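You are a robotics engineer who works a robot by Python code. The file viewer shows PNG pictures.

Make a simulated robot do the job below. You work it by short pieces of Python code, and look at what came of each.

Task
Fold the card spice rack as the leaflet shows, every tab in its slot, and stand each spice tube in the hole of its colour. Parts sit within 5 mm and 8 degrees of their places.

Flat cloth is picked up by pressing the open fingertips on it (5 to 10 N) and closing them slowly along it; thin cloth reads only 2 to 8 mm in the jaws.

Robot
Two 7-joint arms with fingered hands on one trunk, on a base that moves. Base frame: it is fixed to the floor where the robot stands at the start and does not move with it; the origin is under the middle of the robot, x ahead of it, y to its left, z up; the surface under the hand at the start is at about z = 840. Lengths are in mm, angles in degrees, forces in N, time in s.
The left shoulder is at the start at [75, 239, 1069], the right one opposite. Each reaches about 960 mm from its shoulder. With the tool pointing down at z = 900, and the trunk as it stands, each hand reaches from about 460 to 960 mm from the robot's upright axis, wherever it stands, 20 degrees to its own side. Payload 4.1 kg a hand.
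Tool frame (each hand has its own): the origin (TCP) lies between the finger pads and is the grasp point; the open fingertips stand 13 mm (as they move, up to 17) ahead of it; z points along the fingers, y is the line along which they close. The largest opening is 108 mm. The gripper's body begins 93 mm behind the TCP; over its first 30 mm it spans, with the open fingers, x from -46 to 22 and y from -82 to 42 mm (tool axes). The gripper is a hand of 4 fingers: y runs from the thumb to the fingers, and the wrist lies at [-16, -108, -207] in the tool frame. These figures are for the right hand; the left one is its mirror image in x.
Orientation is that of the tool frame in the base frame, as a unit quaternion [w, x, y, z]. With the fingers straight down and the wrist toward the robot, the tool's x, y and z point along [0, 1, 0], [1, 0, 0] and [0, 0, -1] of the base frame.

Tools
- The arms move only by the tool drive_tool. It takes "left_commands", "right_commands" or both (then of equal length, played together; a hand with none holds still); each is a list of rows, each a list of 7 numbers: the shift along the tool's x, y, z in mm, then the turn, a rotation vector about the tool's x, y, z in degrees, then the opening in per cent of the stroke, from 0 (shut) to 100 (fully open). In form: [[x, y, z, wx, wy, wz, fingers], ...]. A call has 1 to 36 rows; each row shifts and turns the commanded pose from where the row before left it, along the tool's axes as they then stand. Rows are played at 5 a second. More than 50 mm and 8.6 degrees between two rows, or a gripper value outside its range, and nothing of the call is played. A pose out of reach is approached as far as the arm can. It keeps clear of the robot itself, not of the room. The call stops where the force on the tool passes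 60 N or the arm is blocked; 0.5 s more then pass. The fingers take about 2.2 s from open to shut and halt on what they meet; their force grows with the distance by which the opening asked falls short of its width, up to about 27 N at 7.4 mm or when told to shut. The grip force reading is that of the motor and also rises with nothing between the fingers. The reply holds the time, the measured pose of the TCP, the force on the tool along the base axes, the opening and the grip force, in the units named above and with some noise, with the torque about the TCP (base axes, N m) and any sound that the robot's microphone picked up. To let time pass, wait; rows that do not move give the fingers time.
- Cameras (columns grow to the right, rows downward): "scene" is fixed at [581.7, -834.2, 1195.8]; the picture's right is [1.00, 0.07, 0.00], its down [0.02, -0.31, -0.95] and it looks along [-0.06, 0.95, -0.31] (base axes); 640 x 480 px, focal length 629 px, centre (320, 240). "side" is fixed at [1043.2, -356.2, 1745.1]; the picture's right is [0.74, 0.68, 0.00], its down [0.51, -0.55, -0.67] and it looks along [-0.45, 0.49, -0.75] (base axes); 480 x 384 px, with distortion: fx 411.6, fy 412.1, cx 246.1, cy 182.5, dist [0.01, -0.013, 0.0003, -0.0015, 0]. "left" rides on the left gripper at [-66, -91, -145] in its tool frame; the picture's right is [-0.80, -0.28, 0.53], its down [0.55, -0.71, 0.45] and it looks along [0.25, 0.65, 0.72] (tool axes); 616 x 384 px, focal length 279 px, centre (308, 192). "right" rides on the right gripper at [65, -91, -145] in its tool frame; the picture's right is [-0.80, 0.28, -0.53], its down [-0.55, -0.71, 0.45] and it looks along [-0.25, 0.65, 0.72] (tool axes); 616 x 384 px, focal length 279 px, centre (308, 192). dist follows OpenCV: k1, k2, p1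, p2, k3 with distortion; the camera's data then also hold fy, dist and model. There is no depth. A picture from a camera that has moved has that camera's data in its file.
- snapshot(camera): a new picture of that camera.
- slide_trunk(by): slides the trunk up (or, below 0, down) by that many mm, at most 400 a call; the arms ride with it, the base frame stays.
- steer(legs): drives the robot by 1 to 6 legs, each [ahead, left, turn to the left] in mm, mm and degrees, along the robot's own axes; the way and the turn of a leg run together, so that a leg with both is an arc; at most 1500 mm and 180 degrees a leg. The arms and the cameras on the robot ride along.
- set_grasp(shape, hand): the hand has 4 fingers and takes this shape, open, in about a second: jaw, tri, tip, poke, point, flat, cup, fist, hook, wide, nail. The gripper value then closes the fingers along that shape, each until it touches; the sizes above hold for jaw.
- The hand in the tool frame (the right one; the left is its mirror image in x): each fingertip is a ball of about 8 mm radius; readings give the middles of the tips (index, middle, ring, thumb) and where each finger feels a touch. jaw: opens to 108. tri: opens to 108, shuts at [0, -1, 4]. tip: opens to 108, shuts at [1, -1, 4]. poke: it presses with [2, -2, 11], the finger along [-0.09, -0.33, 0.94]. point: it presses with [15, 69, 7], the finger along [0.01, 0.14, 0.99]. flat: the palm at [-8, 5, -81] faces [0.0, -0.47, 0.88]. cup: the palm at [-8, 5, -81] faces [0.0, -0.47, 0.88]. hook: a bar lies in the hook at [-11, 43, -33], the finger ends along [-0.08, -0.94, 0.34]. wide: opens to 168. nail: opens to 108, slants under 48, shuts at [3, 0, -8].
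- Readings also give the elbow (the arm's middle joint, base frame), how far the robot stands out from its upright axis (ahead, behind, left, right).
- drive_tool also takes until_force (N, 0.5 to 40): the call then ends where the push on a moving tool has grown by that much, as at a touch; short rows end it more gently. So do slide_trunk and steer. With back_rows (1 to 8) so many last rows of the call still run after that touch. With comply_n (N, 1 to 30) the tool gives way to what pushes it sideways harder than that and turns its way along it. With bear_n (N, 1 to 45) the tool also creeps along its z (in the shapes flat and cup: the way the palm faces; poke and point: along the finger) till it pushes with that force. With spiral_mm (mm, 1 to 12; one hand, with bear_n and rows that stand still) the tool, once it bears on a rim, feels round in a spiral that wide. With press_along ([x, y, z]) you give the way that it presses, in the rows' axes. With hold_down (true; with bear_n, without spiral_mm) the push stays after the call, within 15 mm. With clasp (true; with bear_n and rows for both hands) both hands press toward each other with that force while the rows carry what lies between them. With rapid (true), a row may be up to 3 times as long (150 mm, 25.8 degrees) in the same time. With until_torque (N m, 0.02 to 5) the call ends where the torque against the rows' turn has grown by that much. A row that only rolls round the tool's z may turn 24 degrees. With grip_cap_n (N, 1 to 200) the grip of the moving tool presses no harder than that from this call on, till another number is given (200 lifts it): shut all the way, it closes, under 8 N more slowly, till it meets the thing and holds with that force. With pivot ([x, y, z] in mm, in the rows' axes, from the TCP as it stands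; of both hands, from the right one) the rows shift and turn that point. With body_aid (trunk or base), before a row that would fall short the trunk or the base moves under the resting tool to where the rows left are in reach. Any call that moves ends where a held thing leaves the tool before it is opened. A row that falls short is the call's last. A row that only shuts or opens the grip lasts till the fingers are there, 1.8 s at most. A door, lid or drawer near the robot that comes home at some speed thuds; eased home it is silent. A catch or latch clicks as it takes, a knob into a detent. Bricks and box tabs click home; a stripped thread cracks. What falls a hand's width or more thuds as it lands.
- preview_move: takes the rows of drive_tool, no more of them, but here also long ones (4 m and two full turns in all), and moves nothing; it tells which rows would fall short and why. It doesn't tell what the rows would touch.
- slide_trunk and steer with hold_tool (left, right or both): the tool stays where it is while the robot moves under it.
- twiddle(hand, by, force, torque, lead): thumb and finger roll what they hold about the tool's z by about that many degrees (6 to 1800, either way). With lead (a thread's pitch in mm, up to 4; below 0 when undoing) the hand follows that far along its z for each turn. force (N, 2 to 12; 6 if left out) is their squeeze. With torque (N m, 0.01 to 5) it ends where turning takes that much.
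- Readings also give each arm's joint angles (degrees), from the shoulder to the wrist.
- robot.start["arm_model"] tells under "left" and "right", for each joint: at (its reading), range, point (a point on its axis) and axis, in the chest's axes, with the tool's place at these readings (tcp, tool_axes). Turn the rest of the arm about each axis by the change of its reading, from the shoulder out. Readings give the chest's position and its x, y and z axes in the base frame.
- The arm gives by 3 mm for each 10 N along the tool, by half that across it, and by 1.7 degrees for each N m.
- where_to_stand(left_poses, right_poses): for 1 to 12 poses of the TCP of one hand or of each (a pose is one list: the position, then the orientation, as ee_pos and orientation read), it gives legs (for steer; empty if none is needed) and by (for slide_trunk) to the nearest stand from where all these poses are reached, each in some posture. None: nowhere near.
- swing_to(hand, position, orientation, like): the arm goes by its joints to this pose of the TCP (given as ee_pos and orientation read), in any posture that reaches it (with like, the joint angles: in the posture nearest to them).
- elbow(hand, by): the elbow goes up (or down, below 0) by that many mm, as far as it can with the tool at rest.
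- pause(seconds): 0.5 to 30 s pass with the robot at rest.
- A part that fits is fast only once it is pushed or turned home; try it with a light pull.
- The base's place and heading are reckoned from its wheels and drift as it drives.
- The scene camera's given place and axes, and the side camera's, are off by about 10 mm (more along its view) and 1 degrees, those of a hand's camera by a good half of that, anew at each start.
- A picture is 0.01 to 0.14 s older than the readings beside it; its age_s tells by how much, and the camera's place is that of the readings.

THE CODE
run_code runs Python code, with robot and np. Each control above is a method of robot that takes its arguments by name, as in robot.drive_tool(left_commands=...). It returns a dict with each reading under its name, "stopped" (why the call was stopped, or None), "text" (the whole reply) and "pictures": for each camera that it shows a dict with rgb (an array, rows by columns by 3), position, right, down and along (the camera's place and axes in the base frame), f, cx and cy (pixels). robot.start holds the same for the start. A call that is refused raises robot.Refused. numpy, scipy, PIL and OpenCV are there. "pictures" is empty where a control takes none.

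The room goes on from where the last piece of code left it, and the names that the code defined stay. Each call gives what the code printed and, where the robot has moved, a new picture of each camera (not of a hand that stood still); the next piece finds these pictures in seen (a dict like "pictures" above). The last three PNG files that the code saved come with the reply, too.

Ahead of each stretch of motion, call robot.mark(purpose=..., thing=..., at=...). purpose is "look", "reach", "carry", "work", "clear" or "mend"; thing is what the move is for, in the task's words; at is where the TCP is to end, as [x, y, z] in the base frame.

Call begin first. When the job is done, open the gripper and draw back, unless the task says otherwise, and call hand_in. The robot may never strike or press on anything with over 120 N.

Request:
begin()

```text
The code runs in /workdir/runs/start0.
time_s: 0.0
left_ee_pos: [465.1, 499.1, 1151.8]
left_orientation: [0.0, 0.707, 0.708, -0.001]
left_ft_force: [0.7, 0.0, -0.6]
left_wrist_torque: [0.02, -0.02, 0.04]
left_width: 107.5
left_grip_force: 0.1
left_shape: jaw
left_fingertips: [[-9.3, 60.6, 3.9], [10.1, 60.8, 3.7], [28.0, 62.5, 0.0], [6.2, -61.1, 1.7]]
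left_joint angles: [14.3, 96.0, 32.0, 117.4, 96.9, -96.0, 34.0]
left_elbow: [115.0, 617.8, 1133.7]
right_ee_pos: [607.3, 67.9, 1050.9]
right_orientation: [0.001, 0.708, 0.706, -0.001]
right_ft_force: [0.0, -0.1, 0.0]
right_wrist_torque: [-0.03, -0.02, 0.0]
right_width: 107.8
right_grip_force: 0.0
right_shape: jaw
right_fingertips: [[8.8, 60.9, 4.3], [-10.4, 61.7, 3.8], [-27.4, 62.9, -0.2], [-8.1, -61.2, 2.0]]
right_joint angles: [102.0, 32.6, -61.5, 87.1, -111.1, 95.5, -107.2]
right_elbow: [457.0, -273.7, 1205.6]
trunk travel left (down, up): [-575.0, 365.0]
robot x, y, heading: [1.0, 0.3, -0.1]
stands out: [689.0, 289.0, 690.0, 343.0]
chest position: [3.7, 2.7, 1067.2]
chest axes: [[1.0, 0.0, -0.0035], [0.0, 1.0, -0.0021], [0.0035, 0.0021, 1.0]]
at 0 s; pictures: scene, right, left, side
```

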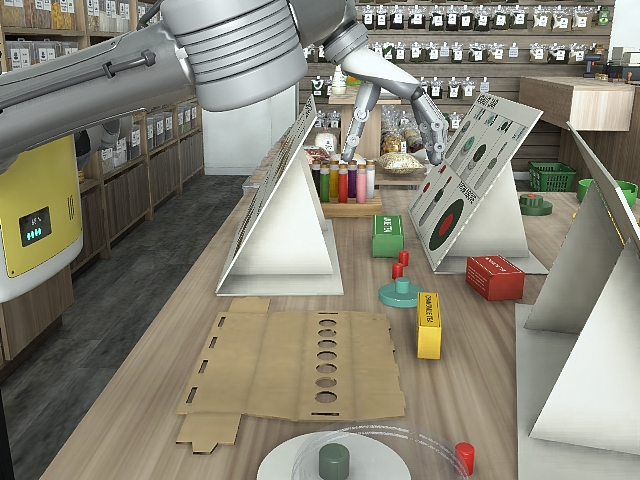

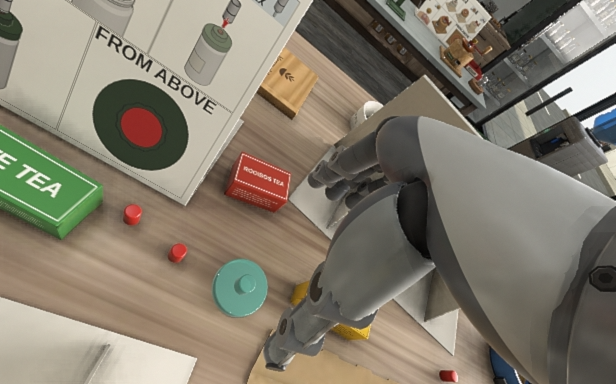

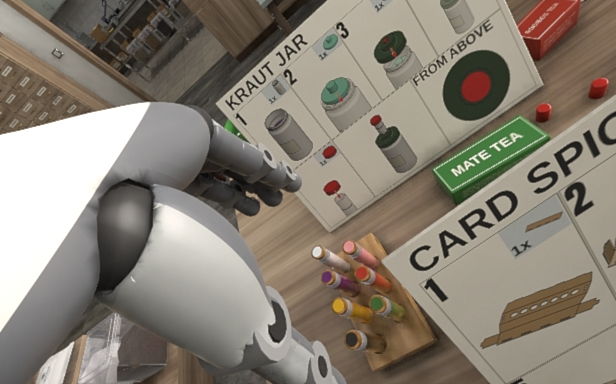

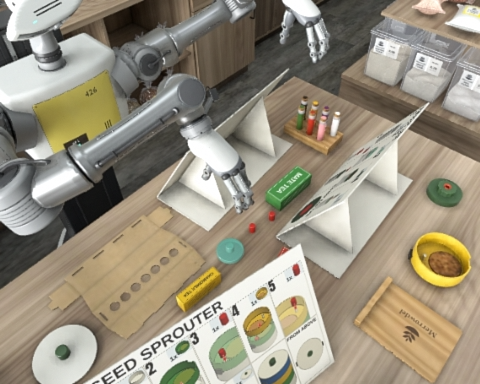

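```python
import numpy as np, cv2, os
from PIL import Image
print(os.getcwd(), os.listdir('.'))
S=robot.start
print(S.keys())
for k,v in S['pictures'].items():
    print(k,{a:(b if a!='rgb' else b.shape) for a,b in v.items()})
print(S['arm_model'])
def save(img,name,scale=1,box=None):
    im=Image.fromarray(np.asarray(img).astype(np.uint8))
    if box: im=im.crop(box)
    if scale!=1: im=im.resize((int(im.width*scale),int(im.height*scale)),Image.LANCZOS)
    im.save(name)
P=S['pictures']
save(P['scene']['rgb'],'a.png',4,(160,260,460,480))
save(P['side']['rgb'],'b.png',4,(20,160,280,384))
save(P['left']['rgb'],'c.png',3,(280,150,616,384))
```

```text
/workdir/runs/start0 ['now.json', '.link', '.new', '.mark', '.shown', 'printed.txt', 'pics']
dict_keys(['stopped', 'text', 'time_s', 'left_ee_pos', 'left_orientation', 'left_ft_force', 'left_wrist_torque', 'left_width', 'left_grip_force', 'left_shape', 'left_fingertips', 'left_joint angles', 'left_elbow', 'right_ee_pos', 'right_orientation', 'right_ft_force', 'right_wrist_torque', 'right_width', 'right_grip_force', 'right_shape', 'right_fingertips', 'right_joint angles', 'right_elbow', 'trunk travel left (down, up)', 'robot x, y, heading', 'stands out', 'chest position', 'chest axes', 'pictures', 'arm_model'])
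scene {'position': array([ 581.7, -834.2, 1195.8]), 'right': array([0.9978, 0.0656, 0.    ]), 'down': array([ 0.0201, -0.3058, -0.9519]), 'along': array([-0.0625,  0.9498, -0.3065]), 'f': 628.9, 'cx': 320.0, 'cy': 240.0, 'age_s': 0.117, 'rgb': (480, 640, 3)}
right {'position': array([ 515.5,  134.3, 1194.2]), 'right': array([ 0.2828, -0.7972,  0.5333]), 'down': array([-0.707 , -0.5491, -0.4457]), 'along': array([ 0.6481, -0.251 , -0.719 ]), 'f': 279.1, 'cx': 308.0, 'cy': 192.0, 'age_s': 0.12, 'rgb': (384, 616, 3)}
left {'position': array([ 374.4,  432. , 1295.8]), 'right': array([-0.2839, -0.7988, -0.5304]), 'down': array([-0.7069,  0.548 , -0.447 ]), 'along': array([ 0.6478,  0.248 , -0.7203]), 'f': 279.1, 'cx': 308.0, 'cy': 192.0, 'age_s': 0.108, 'rgb': (384, 616, 3)}
side {'position': array([1043.2, -356.2, 1745.1]), 'right': array([0.7353, 0.6778, 0.    ]), 'down': array([ 0.5052, -0.5481, -0.6666]), 'along': array([-0.4518,  0.4902, -0.7454]), 'f': 411.6, 'cx': 246.1, 'cy': 182.5, 'fy': 412.1, 'dist': array([ 0.01  , -0.013 ,  0.0003, -0.0015,  0.    ]), 'model': 'radial', 'age_s': 0.099, 'rgb': (384, 480, 3)}
{'left': {'at': [14.28, 96.0, 31.97, 117.43, 96.87, -96.0, 34.05], 'range': [[-66.0, 170.0], [-23.0, 147.0], [-147.0, 147.0], [2.0, 144.0], [-164.0, 164.0], [-115.0, 115.0], [-172.0, 172.0]], 'point': [[66.3, 163.4, 0.9], [71.6, 236.8, 1.7], [77.1, 350.8, 14.6], [111.6, 613.2, 67.3], [185.5, 580.4, 142.2], [347.3, 509.0, 295.0], [380.7, 509.2, 251.3]], 'axis': [[0.001, -0.9547, -0.2975], [0.9683, -0.0734, 0.2389], [-0.0475, -0.9925, -0.1125], [0.7208, 0.0439, -0.6917], [-0.5919, 0.5583, -0.5813], [-0.4443, -0.8278, -0.3426], [-0.607, -0.0031, 0.7947]], 'slides': [False, False, False, False, False, False, False], 'tcp': [456.9, 493.6, 88.7], 'tool_axes': [[-0.0007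, 1.0, 0.0033], [1.0, 0.0007, 0.0065], [0.0065, 0.0033, -1.0]]}, 'right': {'at': [102.01, 32.64, -61.47, 87.09, -111.13, 95.52, -107.25], 'range': [[-66.0, 170.0], [-23.0, 147.0], [-147.0, 147.0], [2.0, 144.0], [-164.0, 164.0], [-115.0, 115.0], [-172.0, 172.0]], 'point': [[66.3, -167.9, 0.2], [87.4, -233.8, 25.2], [195.6, -256.3, 56.6], [452.1, -278.5, 137.6], [500.2, -185.8, 173.1], [490.3, 46.8, 193.5], [523.6, 47.0, 149.7]], 'axis': [[-0.001, -0.956, 0.2935], [0.2114, -0.2871, -0.9343], [0.9418, -0.1958, 0.2733], [-0.3106, -0.1956, 0.9302], [0.1763, 0.9498, 0.2586], [-0.7593, 0.2984, -0.5783], [0.6066, 0.0026, -0.795]], 'slides': [False, False, False, False, False, False, False], 'tcp': [599.7, 63.7, -12.8], 'tool_axes': [[0.0001, 1.0, 0.0033], [1.0, -0.0001, 0.006], [0.006, 0.0033, -1.0]]}}
at 0 s; pictures: a.png, b.png, c.png
```

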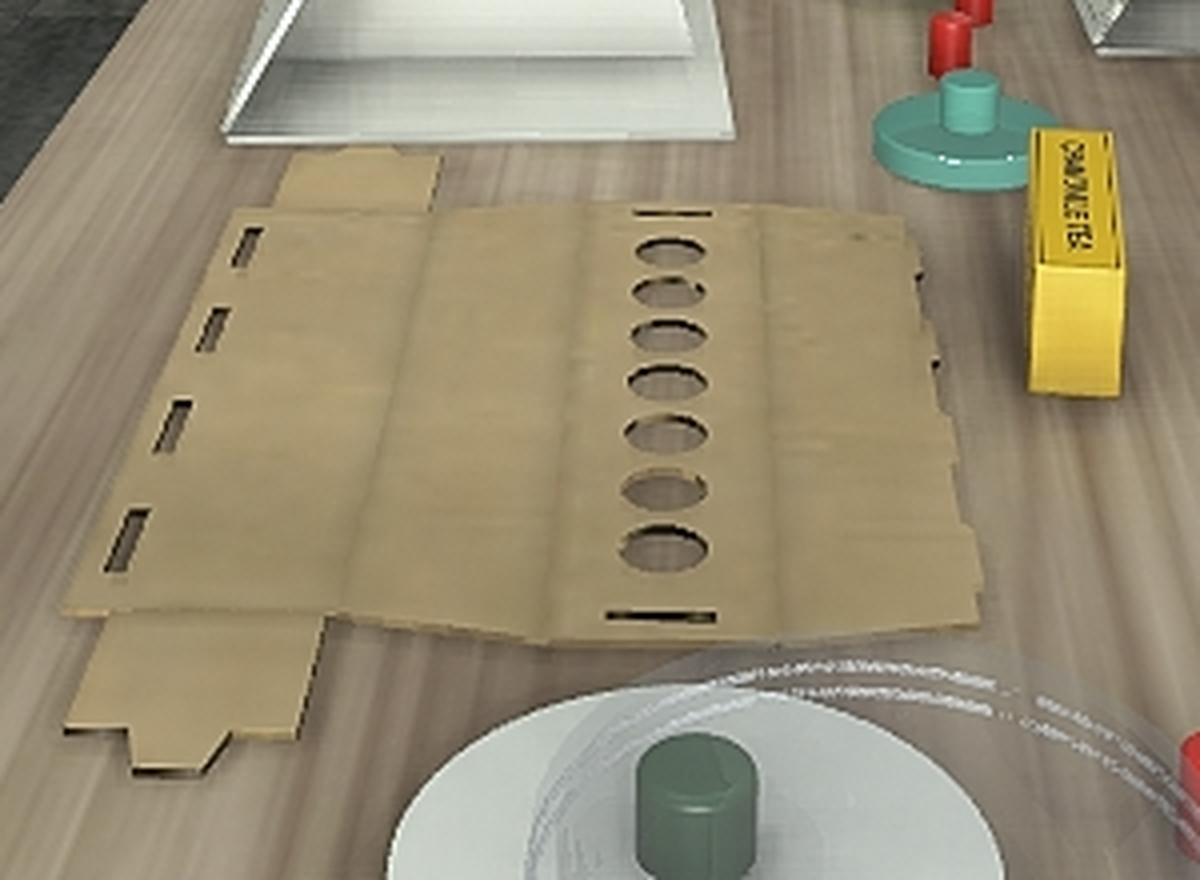

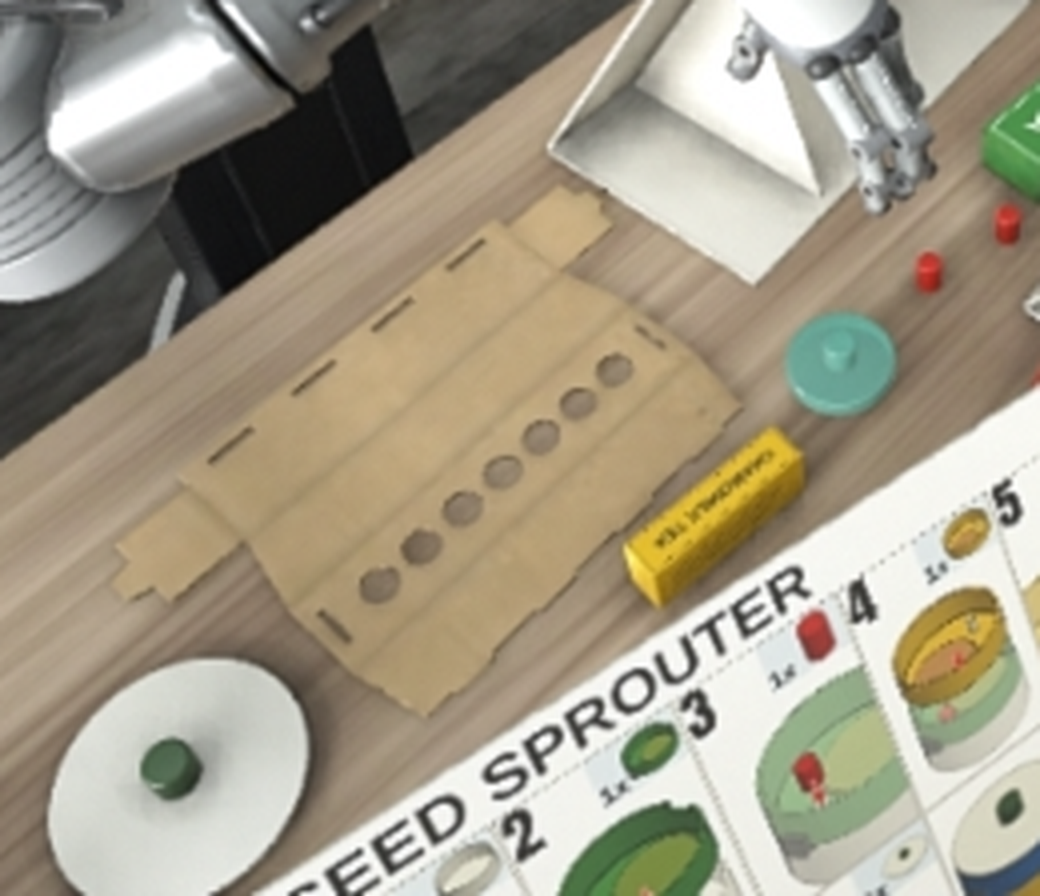

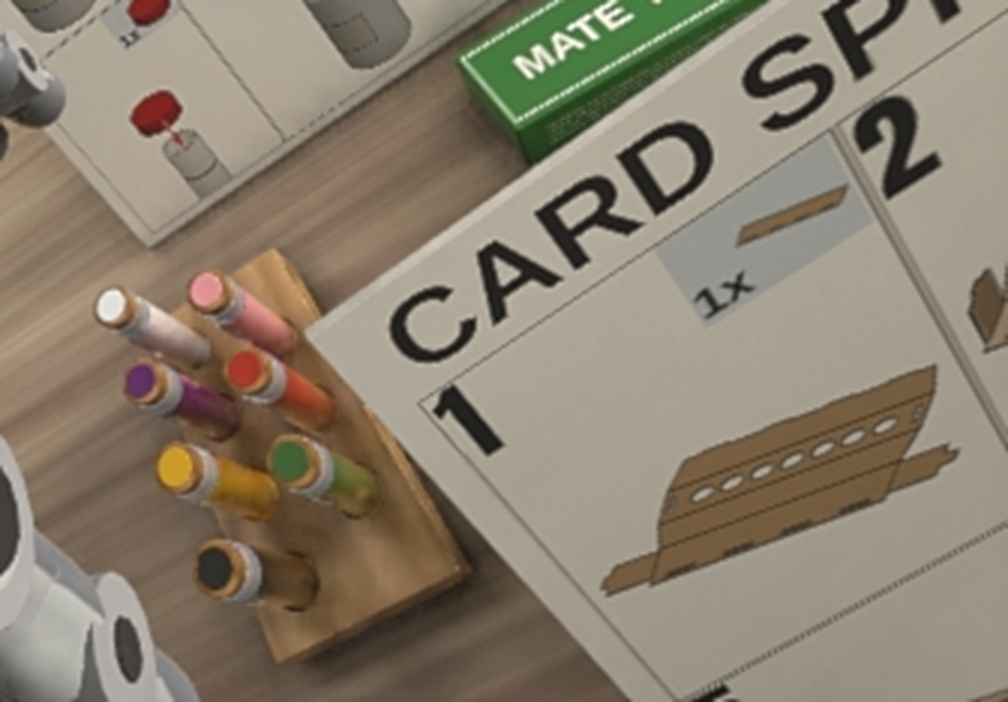

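```python
from scipy.spatial.transform import Rotation as Rot
def ray(c,u,v):
    if 'dist' in c:
        K=np.array([[c['f'],0,c['cx']],[0,c['fy'],c['cy']],[0,0,1]])
        x,y=cv2.undistortPoints(np.array([[[u,v]]],float),K,np.array(c['dist']))[0,0]
    else:
        x=(u-c['cx'])/c['f']; y=(v-c['cy'])/c['f']
    d=x*np.array(c['right'])+y*np.array(c['down'])+np.array(c['along'])
    return np.array(c['position'],float), d/np.linalg.norm(d)
def onz(c,u,v,z=840):
    o,d=ray(c,u,v); return o+d*(z-o[2])/d[2]
def proj(c,p):
    p=np.atleast_2d(np.array(p,float))-c['position']
    x=p@c['right']; y=p@c['down']; z=p@c['along']
    x=x/z;y=y/z
    if 'dist' in c:
        k1,k2,p1,p2,k3=c['dist']; r2=x*x+y*y; rad=1+k1*r2+k2*r2*r2+k3*r2**3
        x,y=x*rad+2*p1*x*y+p2*(r2+2*x*x), y*rad+p1*(r2+2*y*y)+2*p2*x*y
        return np.c_[c['f']*x+c['cx'],c['fy']*y+c['cy']]
    return np.c_[c['f']*x+c['cx'],c['f']*y+c['cy']]
def tri(*obs):
    A=np.zeros((3,3));b=np.zeros(3);L=[]
    for c,u,v in obs:
        o,d=ray(c,u,v);M=np.eye(3)-np.outer(d,d);A+=M;b+=M@o;L.append((o,M))
    p=np.linalg.solve(A,b)
    return p,[round(float(np.linalg.norm(M@(p-o))),1) for o,M in L]
np.set_printoptions(precision=1,suppress=True,linewidth=150)
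sc=P['scene'];sd=P['side']
A=lambda u,v:(sc,160+u/4,260+v/4)
B=lambda u,v:(sd,20+u/4,160+v/4)
pairs={'base near -y':((62,612),(180,480)),'base near +y':((233,208),(497,222)),'far -y':((978,625),(428,714)),'far +y':((903,215),(741,404)),
'h1':((664,548),(379,585)),'h7':((670,251),(615,370)),'h4':((668,382),(503,471)),'leaf fr':((222,135),(549,150)),'leaf bk':((734,138),(755,284)),'slot-':((661,616),(335,626)),'slot+':((672,213),(651,337))}
for k,(a,b) in pairs.items():
    print(k,tri(A(*a),B(*b)),onz(*A(*a)),onz(*B(*b)))
print('leaf top right',tri((sc,312,95),(sd,205,120)))
print('leaf top left',tri((P['left'],382,259),(sd,289,69)))
def ortho(c,x0,x1,y0,y1,z=841,s=2):
    xs=np.arange(x1,x0,-1/s);ys=np.arange(y1,y0,-1/s)
    X,Y=np.meshgrid(xs,ys,indexing='ij')
    uv=proj(c,np.c_[X.ravel(),Y.ravel(),np.full(X.size,z)]).reshape(*X.shape,2).astype(np.float32)
    return cv2.remap(np.ascontiguousarray(c['rgb']),uv[...,0]-0.5,uv[...,1]-0.5,cv2.INTER_CUBIC)
def grid(im,x0,x1,y0,y1,s=2,step=50):
    im=im.copy()
    for x in range(int(np.ceil(x0/step)*step),int(x1),step):
        r=int((x1-x)*s);cv2.line(im,(0,r),(im.shape[1],r),(0,255,255),1);cv2.putText(im,str(x),(2,r-2),0,0.45,(255,0,0),1)
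    for y in range(int(np.ceil(y0/step)*step),int(y1),step):
        r=int((y1-y)*s);cv2.line(im,(r,0),(r,im.shape[0]),(0,255,255),1);cv2.putText(im,str(y),(r+2,12),0,0.45,(255,0,0),1)
    return im
bx=(300,900,-500,700)
save(grid(ortho(sc,*bx,s=1.2),*bx,s=1.2,step=100),'a.png')
save(grid(ortho(sd,*bx,s=1.2),*bx,s=1.2,step=100),'b.png')
```

```text
base near -y (array([ 394.3, -293.2,  839. ]), [7.0, 7.0]) [ 402.5 -301.7  840. ] [ 386.4 -292.1  840. ]
base near +y (array([380.6, -42. , 837.7]), [9.0, 9.0]) [391.9 -59.9 840. ] [371.2 -40.1 840. ]
far -y (array([ 622.6, -279.9,  838. ]), [9.4, 9.4]) [ 629.6 -292.4  840. ] [ 613.8 -276.4  840. ]
far +y (array([610.3, -30.1, 838.1]), [11.9, 11.9]) [619.3 -50.7 840. ] [598.6 -25.5 840. ]
h1 (array([ 542.2, -253.5,  840.5]), [9.4, 9.4]) [ 550.3 -262.7  840. ] [ 531.4 -250.4  840. ]
h7 (array([532.6, -66.6, 838.6]), [10.8, 10.8]) [542.2 -84.  840. ] [521.2 -62.8 840. ]
h4 (array([ 537.2, -159.6,  839.6]), [10.5, 10.5]) [ 546.4 -173.1  840. ] [ 525.7 -156.   840. ]
leaf fr (array([360.8,  21.4, 839.6]), [11.2, 11.2]) [373.8   3.1 840. ] [347.1  25.  840. ]
leaf bk (array([549.9,  40.5, 835.8]), [12.0, 12.0]) [560.2  12.6 840. ] [538.9  44.  840. ]
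slot- (array([ 543.6, -284.7,  840.1]), [9.0, 9.0]) [ 551.4 -293.7  840. ] [ 533.6 -281.8  840. ]
slot+ (array([531.1, -34.6, 838.3]), [11.3, 11.3]) [541.2 -54.2 840. ] [519.3 -30.7 840. ]
leaf top right (array([ 493. ,  118. , 1127.7]), [19.3, 19.3])
leaf top left (array([ 453.8,  463.8, 1100.3]), [2.6, 2.6])
at 0 s; pictures: a.png, b.png
```

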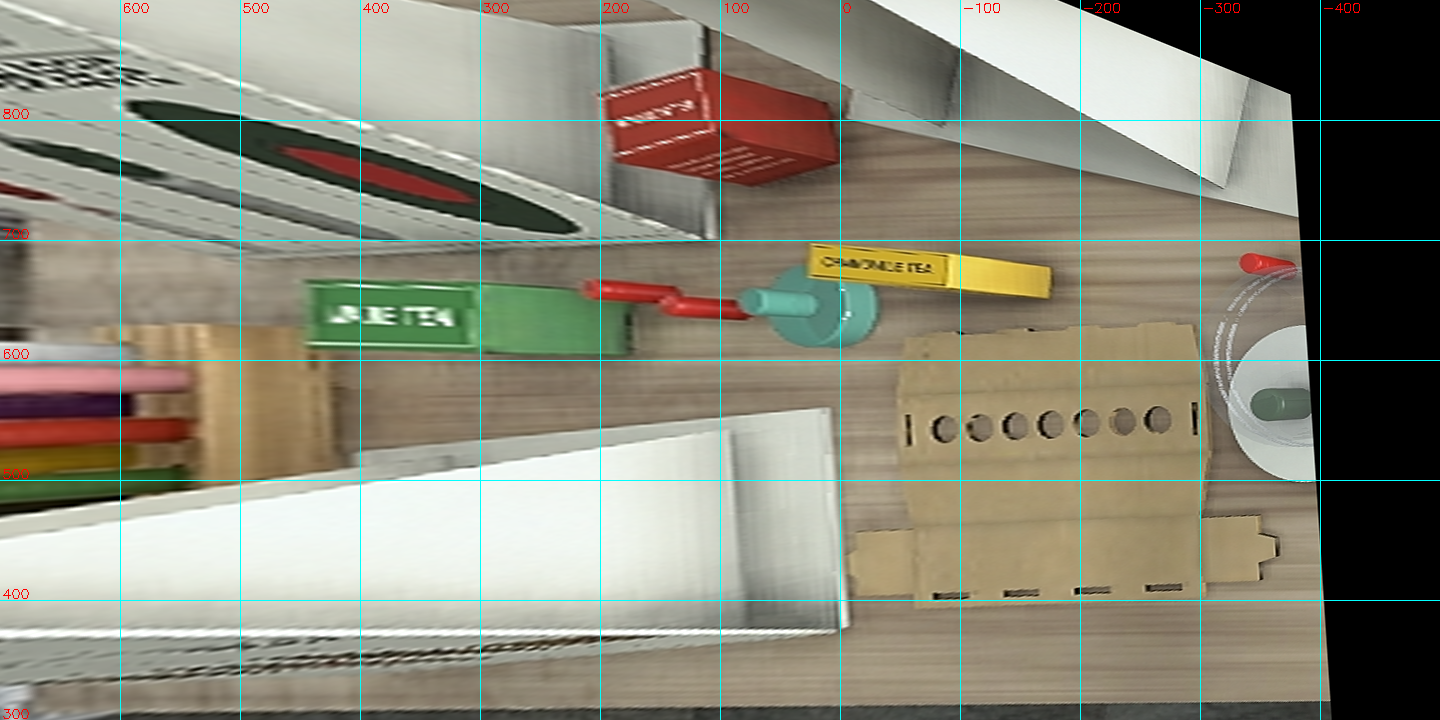

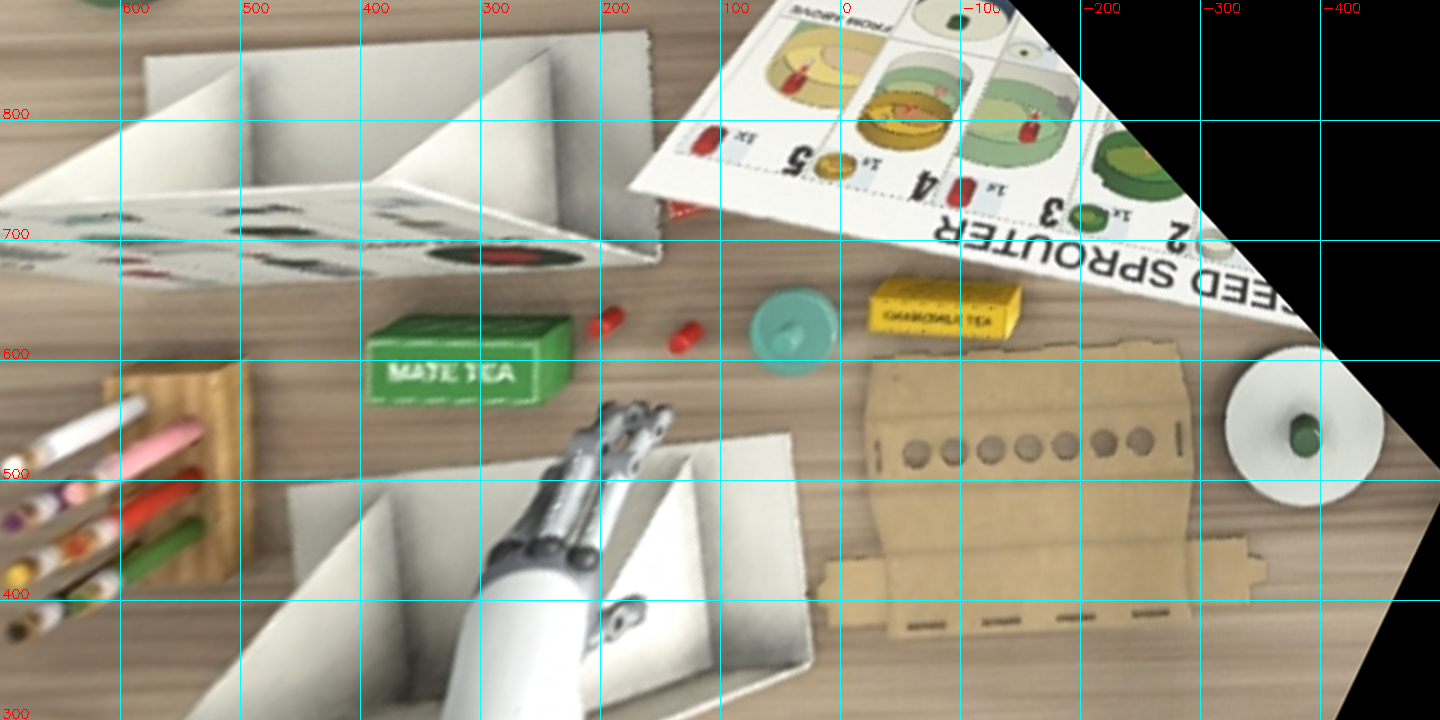

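```python
for uv in [(100,255),(150,215),(200,180),(60,330),(10,375),(70,300)]:
    print(uv,onz(sc,*uv,z=0))
for uv in [(170,90),(240,60),(330,85),(350,60),(100,215),(80,230)]:
    print('side',uv,onz(sd,*uv,z=0))
o,d=ray(sc,312,95); print([o+d*(y-o[1])/d[1] for y in (10,25,40)])
save(sc['rgb'],'a.png',3,(0,0,320,480))
save(sd['rgb'],'b.png',3,(0,0,380,280))
print(robot.where_to_stand(left_poses=[[420,-100,850,0,.7071,.7071,0],[400,-100,900,0,.7071,.7071,0]],right_poses=[[420,-230,850,0,.7071,.7071,0],[620,-230,850,0,.7071,.7071,0]])['text'])
```

```text
(100, 255) [-911.5 2506.     0. ]
(150, 215) [-900.6 3368.5    0. ]
(200, 180) [-831. 4524.    0.]
(60, 330) [-693.5 1539.8    0. ]
(10, 375) [-705.8 1159.8    0. ]
(70, 300) [-794.4 1858.1    0. ]
side (170, 90) [-1008.9  1072.9     0. ]
side (240, 60) [-910.2 1694.1    0. ]
side (330, 85) [-208. 1895.    0.]
side (350, 60) [-284.  2272.3    0. ]
side (100, 215) [-427.4   96.9    0. ]
side (80, 230) [-420.6  -28.     0. ]
[array([ 515.6,   10. , 1123.7]), array([ 514.4,   25. , 1122.5]), array([ 513.2,   40. , 1121.2])]
legs: []
by: 100.0
at 0 s; pictures: scene, side, a.png, b.png
```

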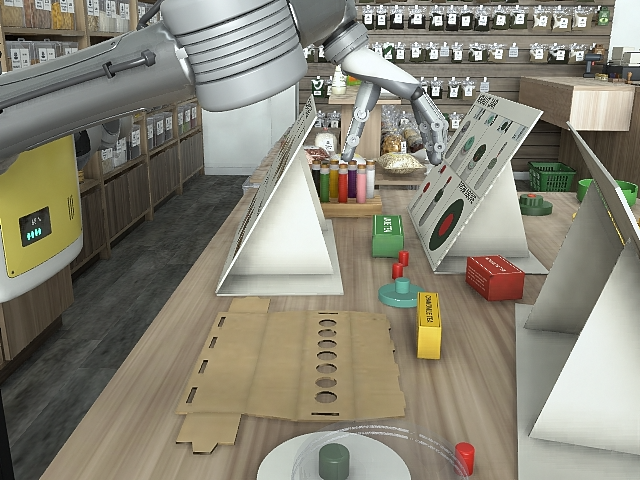

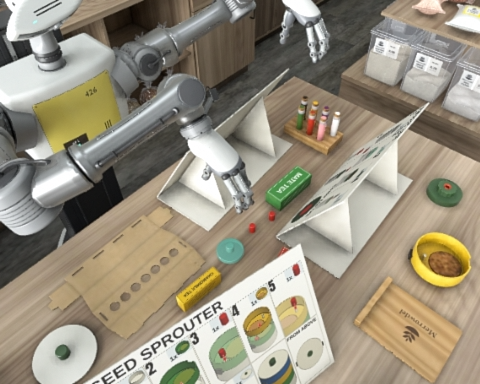

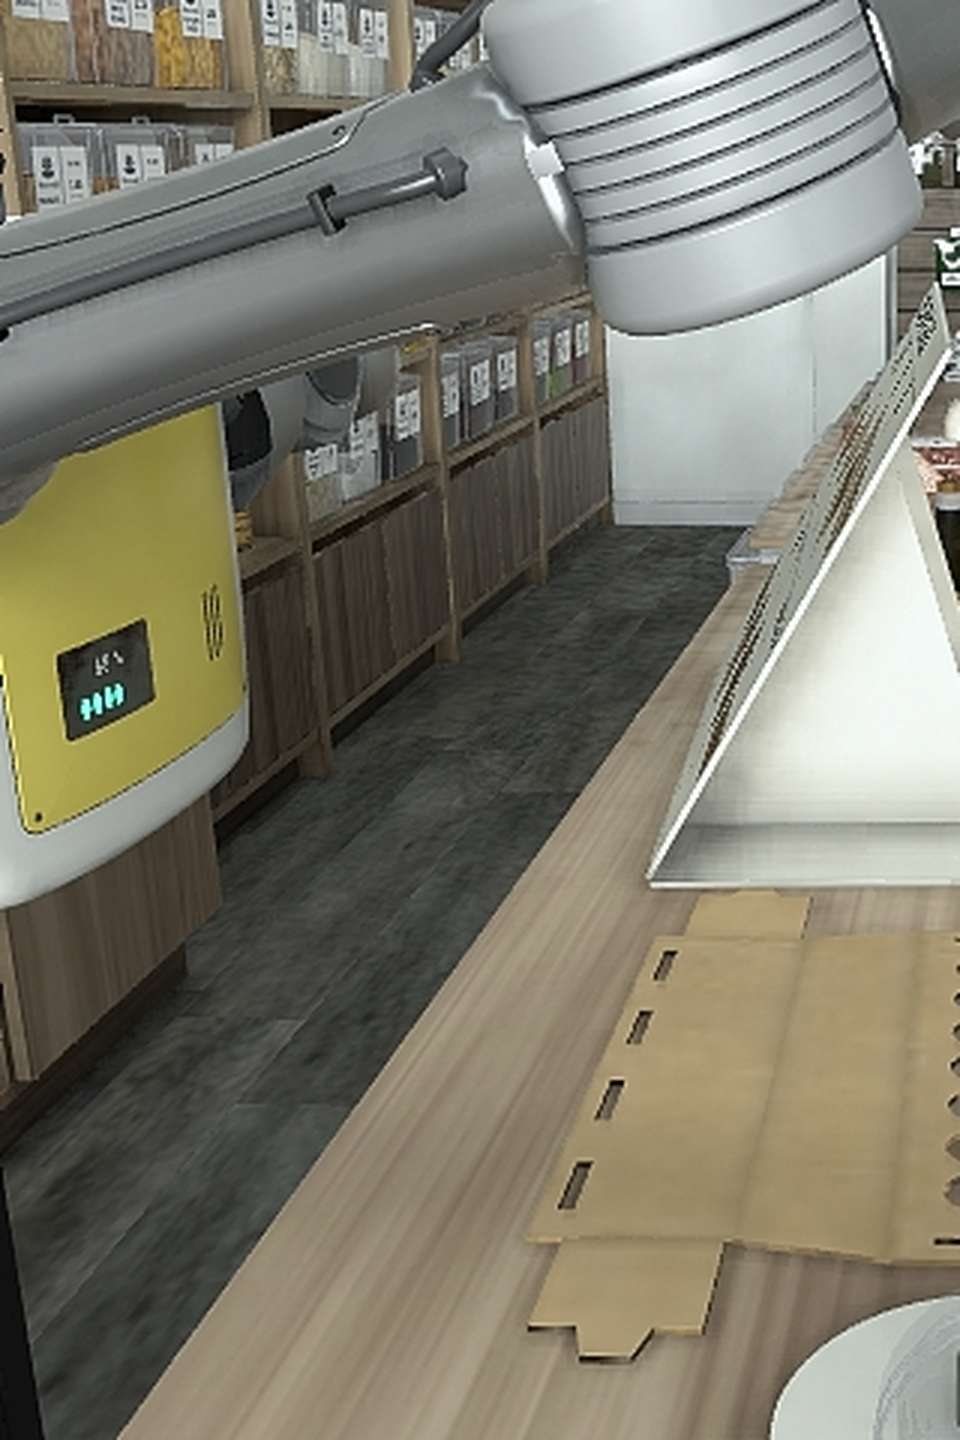

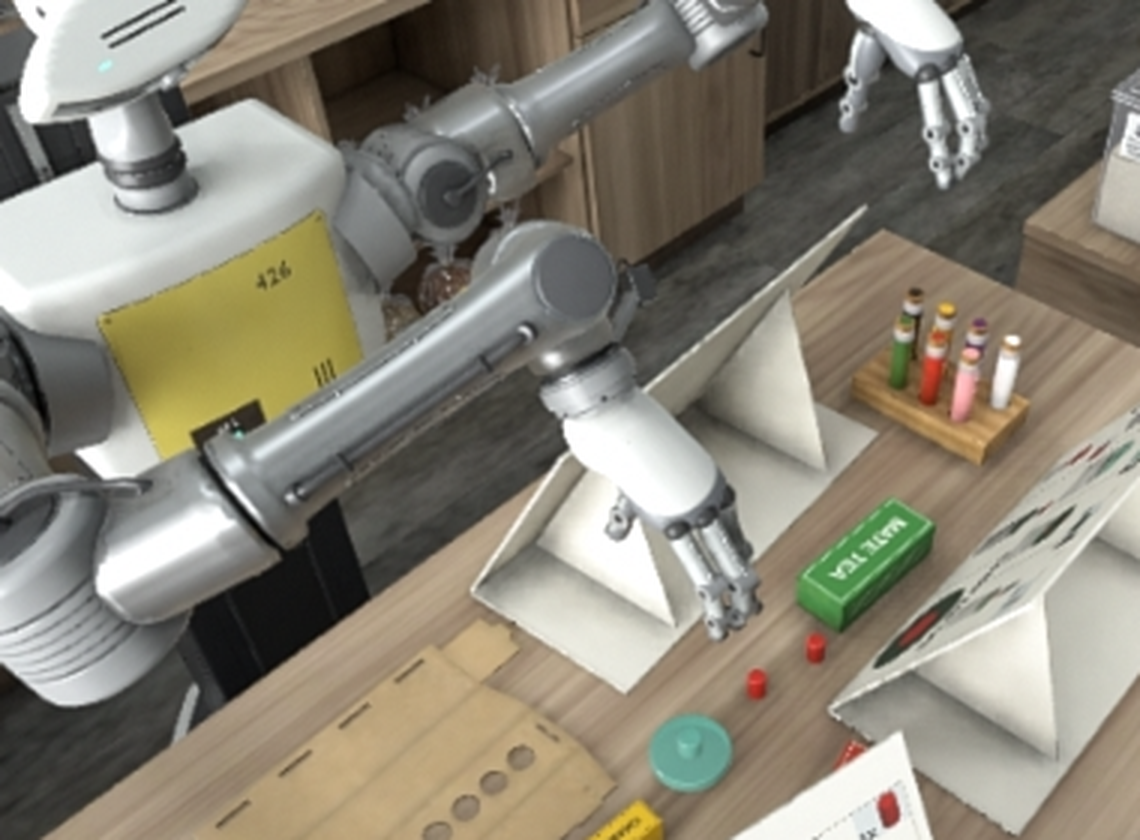

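```python
from scipy.optimize import least_squares
AM=S['arm_model']
def q2R(q): return Rot.from_quat([q[1],q[2],q[3],q[0]]).as_matrix()
def R2q(R):
    x,y,z,w=Rot.from_matrix(R).as_quat(); return [float(w),float(x),float(y),float(z)]
def fk(h,q,cp,ca):
    m=AM[h]; R=np.eye(3); t=np.zeros(3); pts=[]
    for i in range(7):
        p=np.array(m['point'][i]); a=np.array(m['axis'][i]); a=a/np.linalg.norm(a)
        pts.append(R@p+t)
        Ri=Rot.from_rotvec(a*np.radians(q[i]-m['at'][i])).as_matrix()
        t=R@(p-Ri@p)+t; R=R@Ri
    C=np.array(ca).T
    T=R@np.array(m['tool_axes']).T
    return C@(R@np.array(m['tcp'])+t)+cp, C@T, np.array([C@p+cp for p in pts])
for h in ('left','right'):
    p,R,pts=fk(h,S[h+'_joint angles'],np.array(S['chest position']),S['chest axes'])
    print(p,S[h+'_ee_pos']);print(pts)
def ik(h,p,R,q0,cp,ca=np.eye(3),w=0.02):
    rg=np.array(AM[h]['range']); q0=np.clip(np.array(q0,float),rg[:,0]+2.1,rg[:,1]-2.1)
    def f(q):
        pp,RR,_=fk(h,q,cp,ca)
        return np.r_[pp-p,np.degrees(Rot.from_matrix(RR@R.T).as_rotvec())*3,w*(q-q0)]
    r=least_squares(f,q0,bounds=(rg[:,0]+2,rg[:,1]-2))
    return r.x,np.linalg.norm(r.fun[:6])
RD=np.array([[0,1,0],[1,0,0],[0,0,-1.]]).T
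for cp in ([-170,-165,1067],[-170,-165,1167],[-120,-165,1167]):
    cp=np.array(cp,float)
    for h,p in (('left',[420,-100,850]),('right',[420,-230,850]),('right',[620,-200,850])):
        q,e=ik(h,np.array(p),RD,S[h+'_joint angles'],cp)
        print(cp,h,p,q,round(e,1),fk(h,q,cp,np.eye(3))[2][3])
print(robot.preview_move(right_commands=[[-200,0,0,0,0,0,100]])['text'])
```

```text
[ 460.9  496.5 1153.6] [465.1, 499.1, 1151.8]
[[  70.   166.1 1067.5]
 [  75.3  239.5 1068.2]
 [  80.9  353.5 1080.8]
 [ 115.5  616.  1132.8]
 [ 189.7  583.4 1207.6]
 [ 351.9  512.5 1360.2]
 [ 385.2  512.5 1316.4]]
[ 603.1   66.7 1051.7] [607.3, 67.9, 1050.9]
[[  70.  -165.2 1067.5]
 [  91.2 -231.  1092.6]
 [ 199.5 -253.4 1123.6]
 [ 456.4 -275.3 1203.7]
 [ 504.5 -182.4 1238.7]
 [ 494.6   50.2 1258.5]
 [ 527.7   50.3 1214.6]]
[-170. -165. 1067.] left [420, -100, 850] [  49.7   28.4  -46.   123.5   27.4 -110.6   69.6] 0.0 [217.7 187.3 873.4]
[-170. -165. 1067.] right [420, -230, 850] [  80.8   47.3  -69.9  108.9 -125.1   83.  -100.3] 0.0 [ 261.  -573.4 1091.8]
[-170. -165. 1067.] right [620, -200, 850] [  83.6   30.8  -68.2   59.9 -121.    66.8 -129.9] 0.0 [ 295.8 -468.7 1075.6]
[-170. -165. 1167.] left [420, -100, 850] [  38.4   25.   -49.3  117.4   14.4 -100.5   64.7] 0.0 [164.5 183.3 908.1]
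[-170. -165. 1167.] right [420, -230, 850] [  73.5   43.7  -75.6  106.7 -135.4   77.5  -96.5] 0.0 [ 261.1 -566.5 1135.5]
[-170. -165. 1167.] right [620, -200, 850] [  77.3   27.1  -71.7   56.2 -125.6   59.1 -127.3] 0.0 [ 292.8 -457.9 1124.2]
[-120. -165. 1167.] left [420, -100, 850] [  35.2   25.6  -52.   125.6   11.6 -105.8   67.6] 0.0 [195.9 190.2 894.2]
[-120. -165. 1167.] right [420, -230, 850] [  72.7   44.3  -76.1  115.8 -137.2   83.2  -90.3] 0.0 [ 308.2 -571.4 1132.3]
[-120. -165. 1167.] right [620, -200, 850] [  76.7   32.1  -73.7   71.1 -128.7   63.9 -117.3] 0.0 [ 337.3 -490.6 1129.7]
every row is in reach
right fingertips at the last pose, as now bent (base frame): [[667.0, -124.0, 1047.0], [668.0, -143.0, 1047.0], [668.0, -161.0, 1051.0], [545.0, -140.0, 1049.0]]
at 0 s; pictures: scene, side
```

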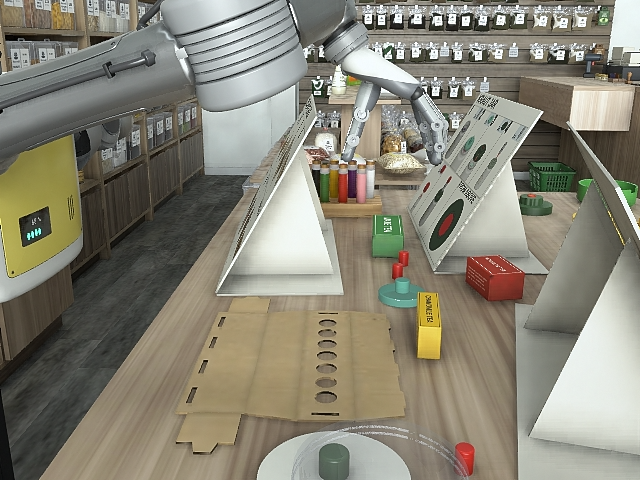

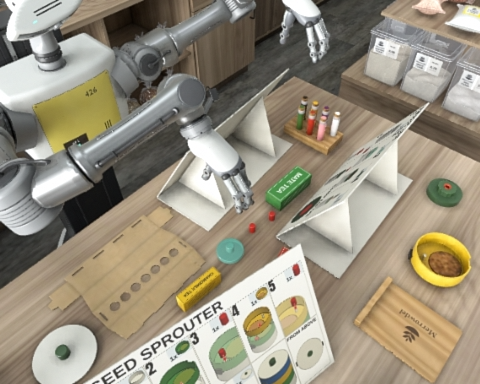

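```python
robot.mark(purpose="reach",thing="card spice rack",at=[407,-97,1151])
r=robot.slide_trunk(by=100)
print(r['right_ee_pos'],r['stopped'])
r=robot.steer(legs=[[-200,-165,0]])
print(r['text'])
```

```text
[608.2, 66.9, 1150.2] None
time_s: 4.2
left_ee_pos: [260.8, 334.1, 1252.2]
left_orientation: [0.0, 0.707, 0.708, -0.002]
left_ft_force: [0.0, 0.3, -1.0]
left_wrist_torque: [-0.01, 0.05, -0.01]
left_width: 107.5
left_grip_force: 0.1
left_shape: jaw
left_fingertips: [[-9.3, 60.6, 3.9], [10.1, 60.8, 3.7], [28.0, 62.5, 0.0], [6.2, -61.1, 1.7]]
left_joint angles: [14.7, 96.2, 31.7, 117.2, 97.1, -96.0, 34.0]
left_elbow: [-88.4, 452.1, 1232.5]
right_ee_pos: [403.9, -96.3, 1150.7]
right_orientation: [0.001, 0.708, 0.706, -0.001]
right_ft_force: [-1.4, 0.9, -0.4]
right_wrist_torque: [0.04, -0.01, -0.01]
right_width: 107.8
right_grip_force: 0.0
right_shape: jaw
right_fingertips: [[8.8, 60.9, 4.3], [-10.4, 61.7, 3.8], [-27.4, 62.9, -0.2], [-8.1, -61.2, 2.0]]
right_joint angles: [102.2, 32.6, -61.6, 86.9, -110.9, 95.5, -107.3]
right_elbow: [252.6, -440.5, 1304.8]
trunk travel left (down, up): [-673.0, 267.0]
robot x, y, heading: [-203.8, -166.7, 0.1]
stands out: [689.0, 289.0, 690.0, 342.0]
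chest position: [-199.7, -163.1, 1166.9]
chest axes: [[1.0, -0.0003, -0.0035], [0.0003, 1.0, -0.002], [0.0035, 0.002, 1.0]]
at 4 s; pictures: scene, right, left, side
```

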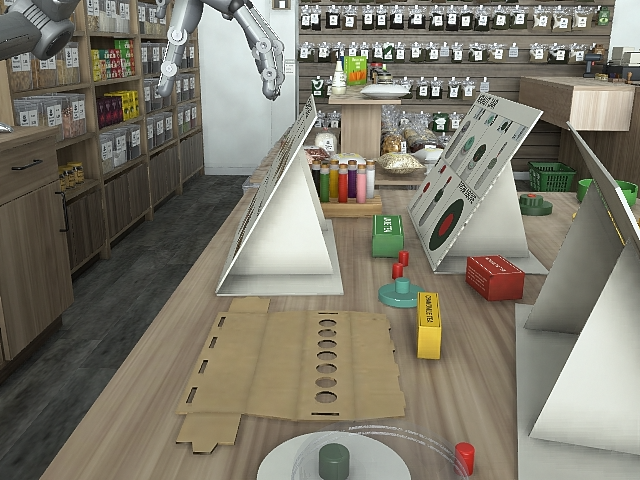

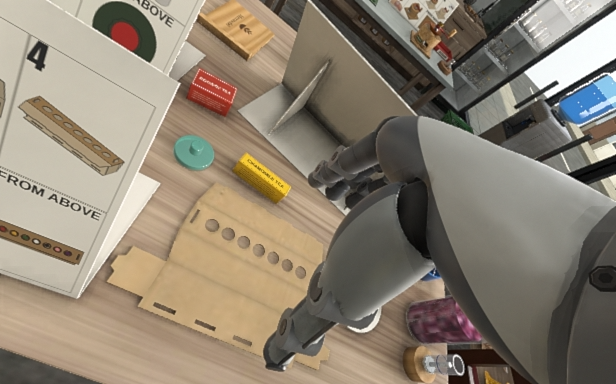

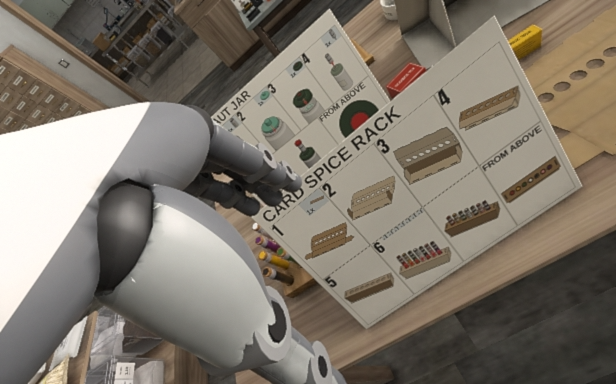

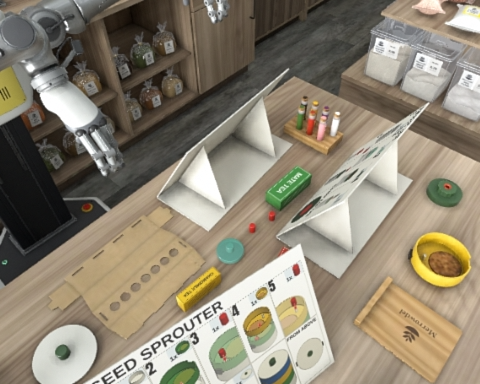

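```python
def avg(cam,n=6):
    L=[]
    for i in range(n):
        s=robot.snapshot(camera=cam); c=s['pictures'][cam]; L.append(c['rgb'].astype(np.float32))
    c=dict(c); c['rgb']=np.clip(np.mean(L,0),0,255).astype(np.uint8); return c
L1=avg('left');R1=avg('right'); SC0=avg('scene'); SD0=avg('side')
src=np.float32([[252,215],[495,16],[581,184],[366,328]]);dst=np.float32([[0,0],[1400,0],[1400,980],[0,980]])
H=cv2.getPerspectiveTransform(src,dst)
save(cv2.warpPerspective(L1['rgb'],H,(1400,980),flags=cv2.INTER_CUBIC),'a.png')
save(R1['rgb'],'b.png',4,(0,60,340,384))
bx=(350,700,-380,40)
save(grid(ortho(R1,*bx,s=3),*bx,s=3,step=50),'c.png')
```

```text
at 4 s; pictures: a.png, b.png, c.png
```

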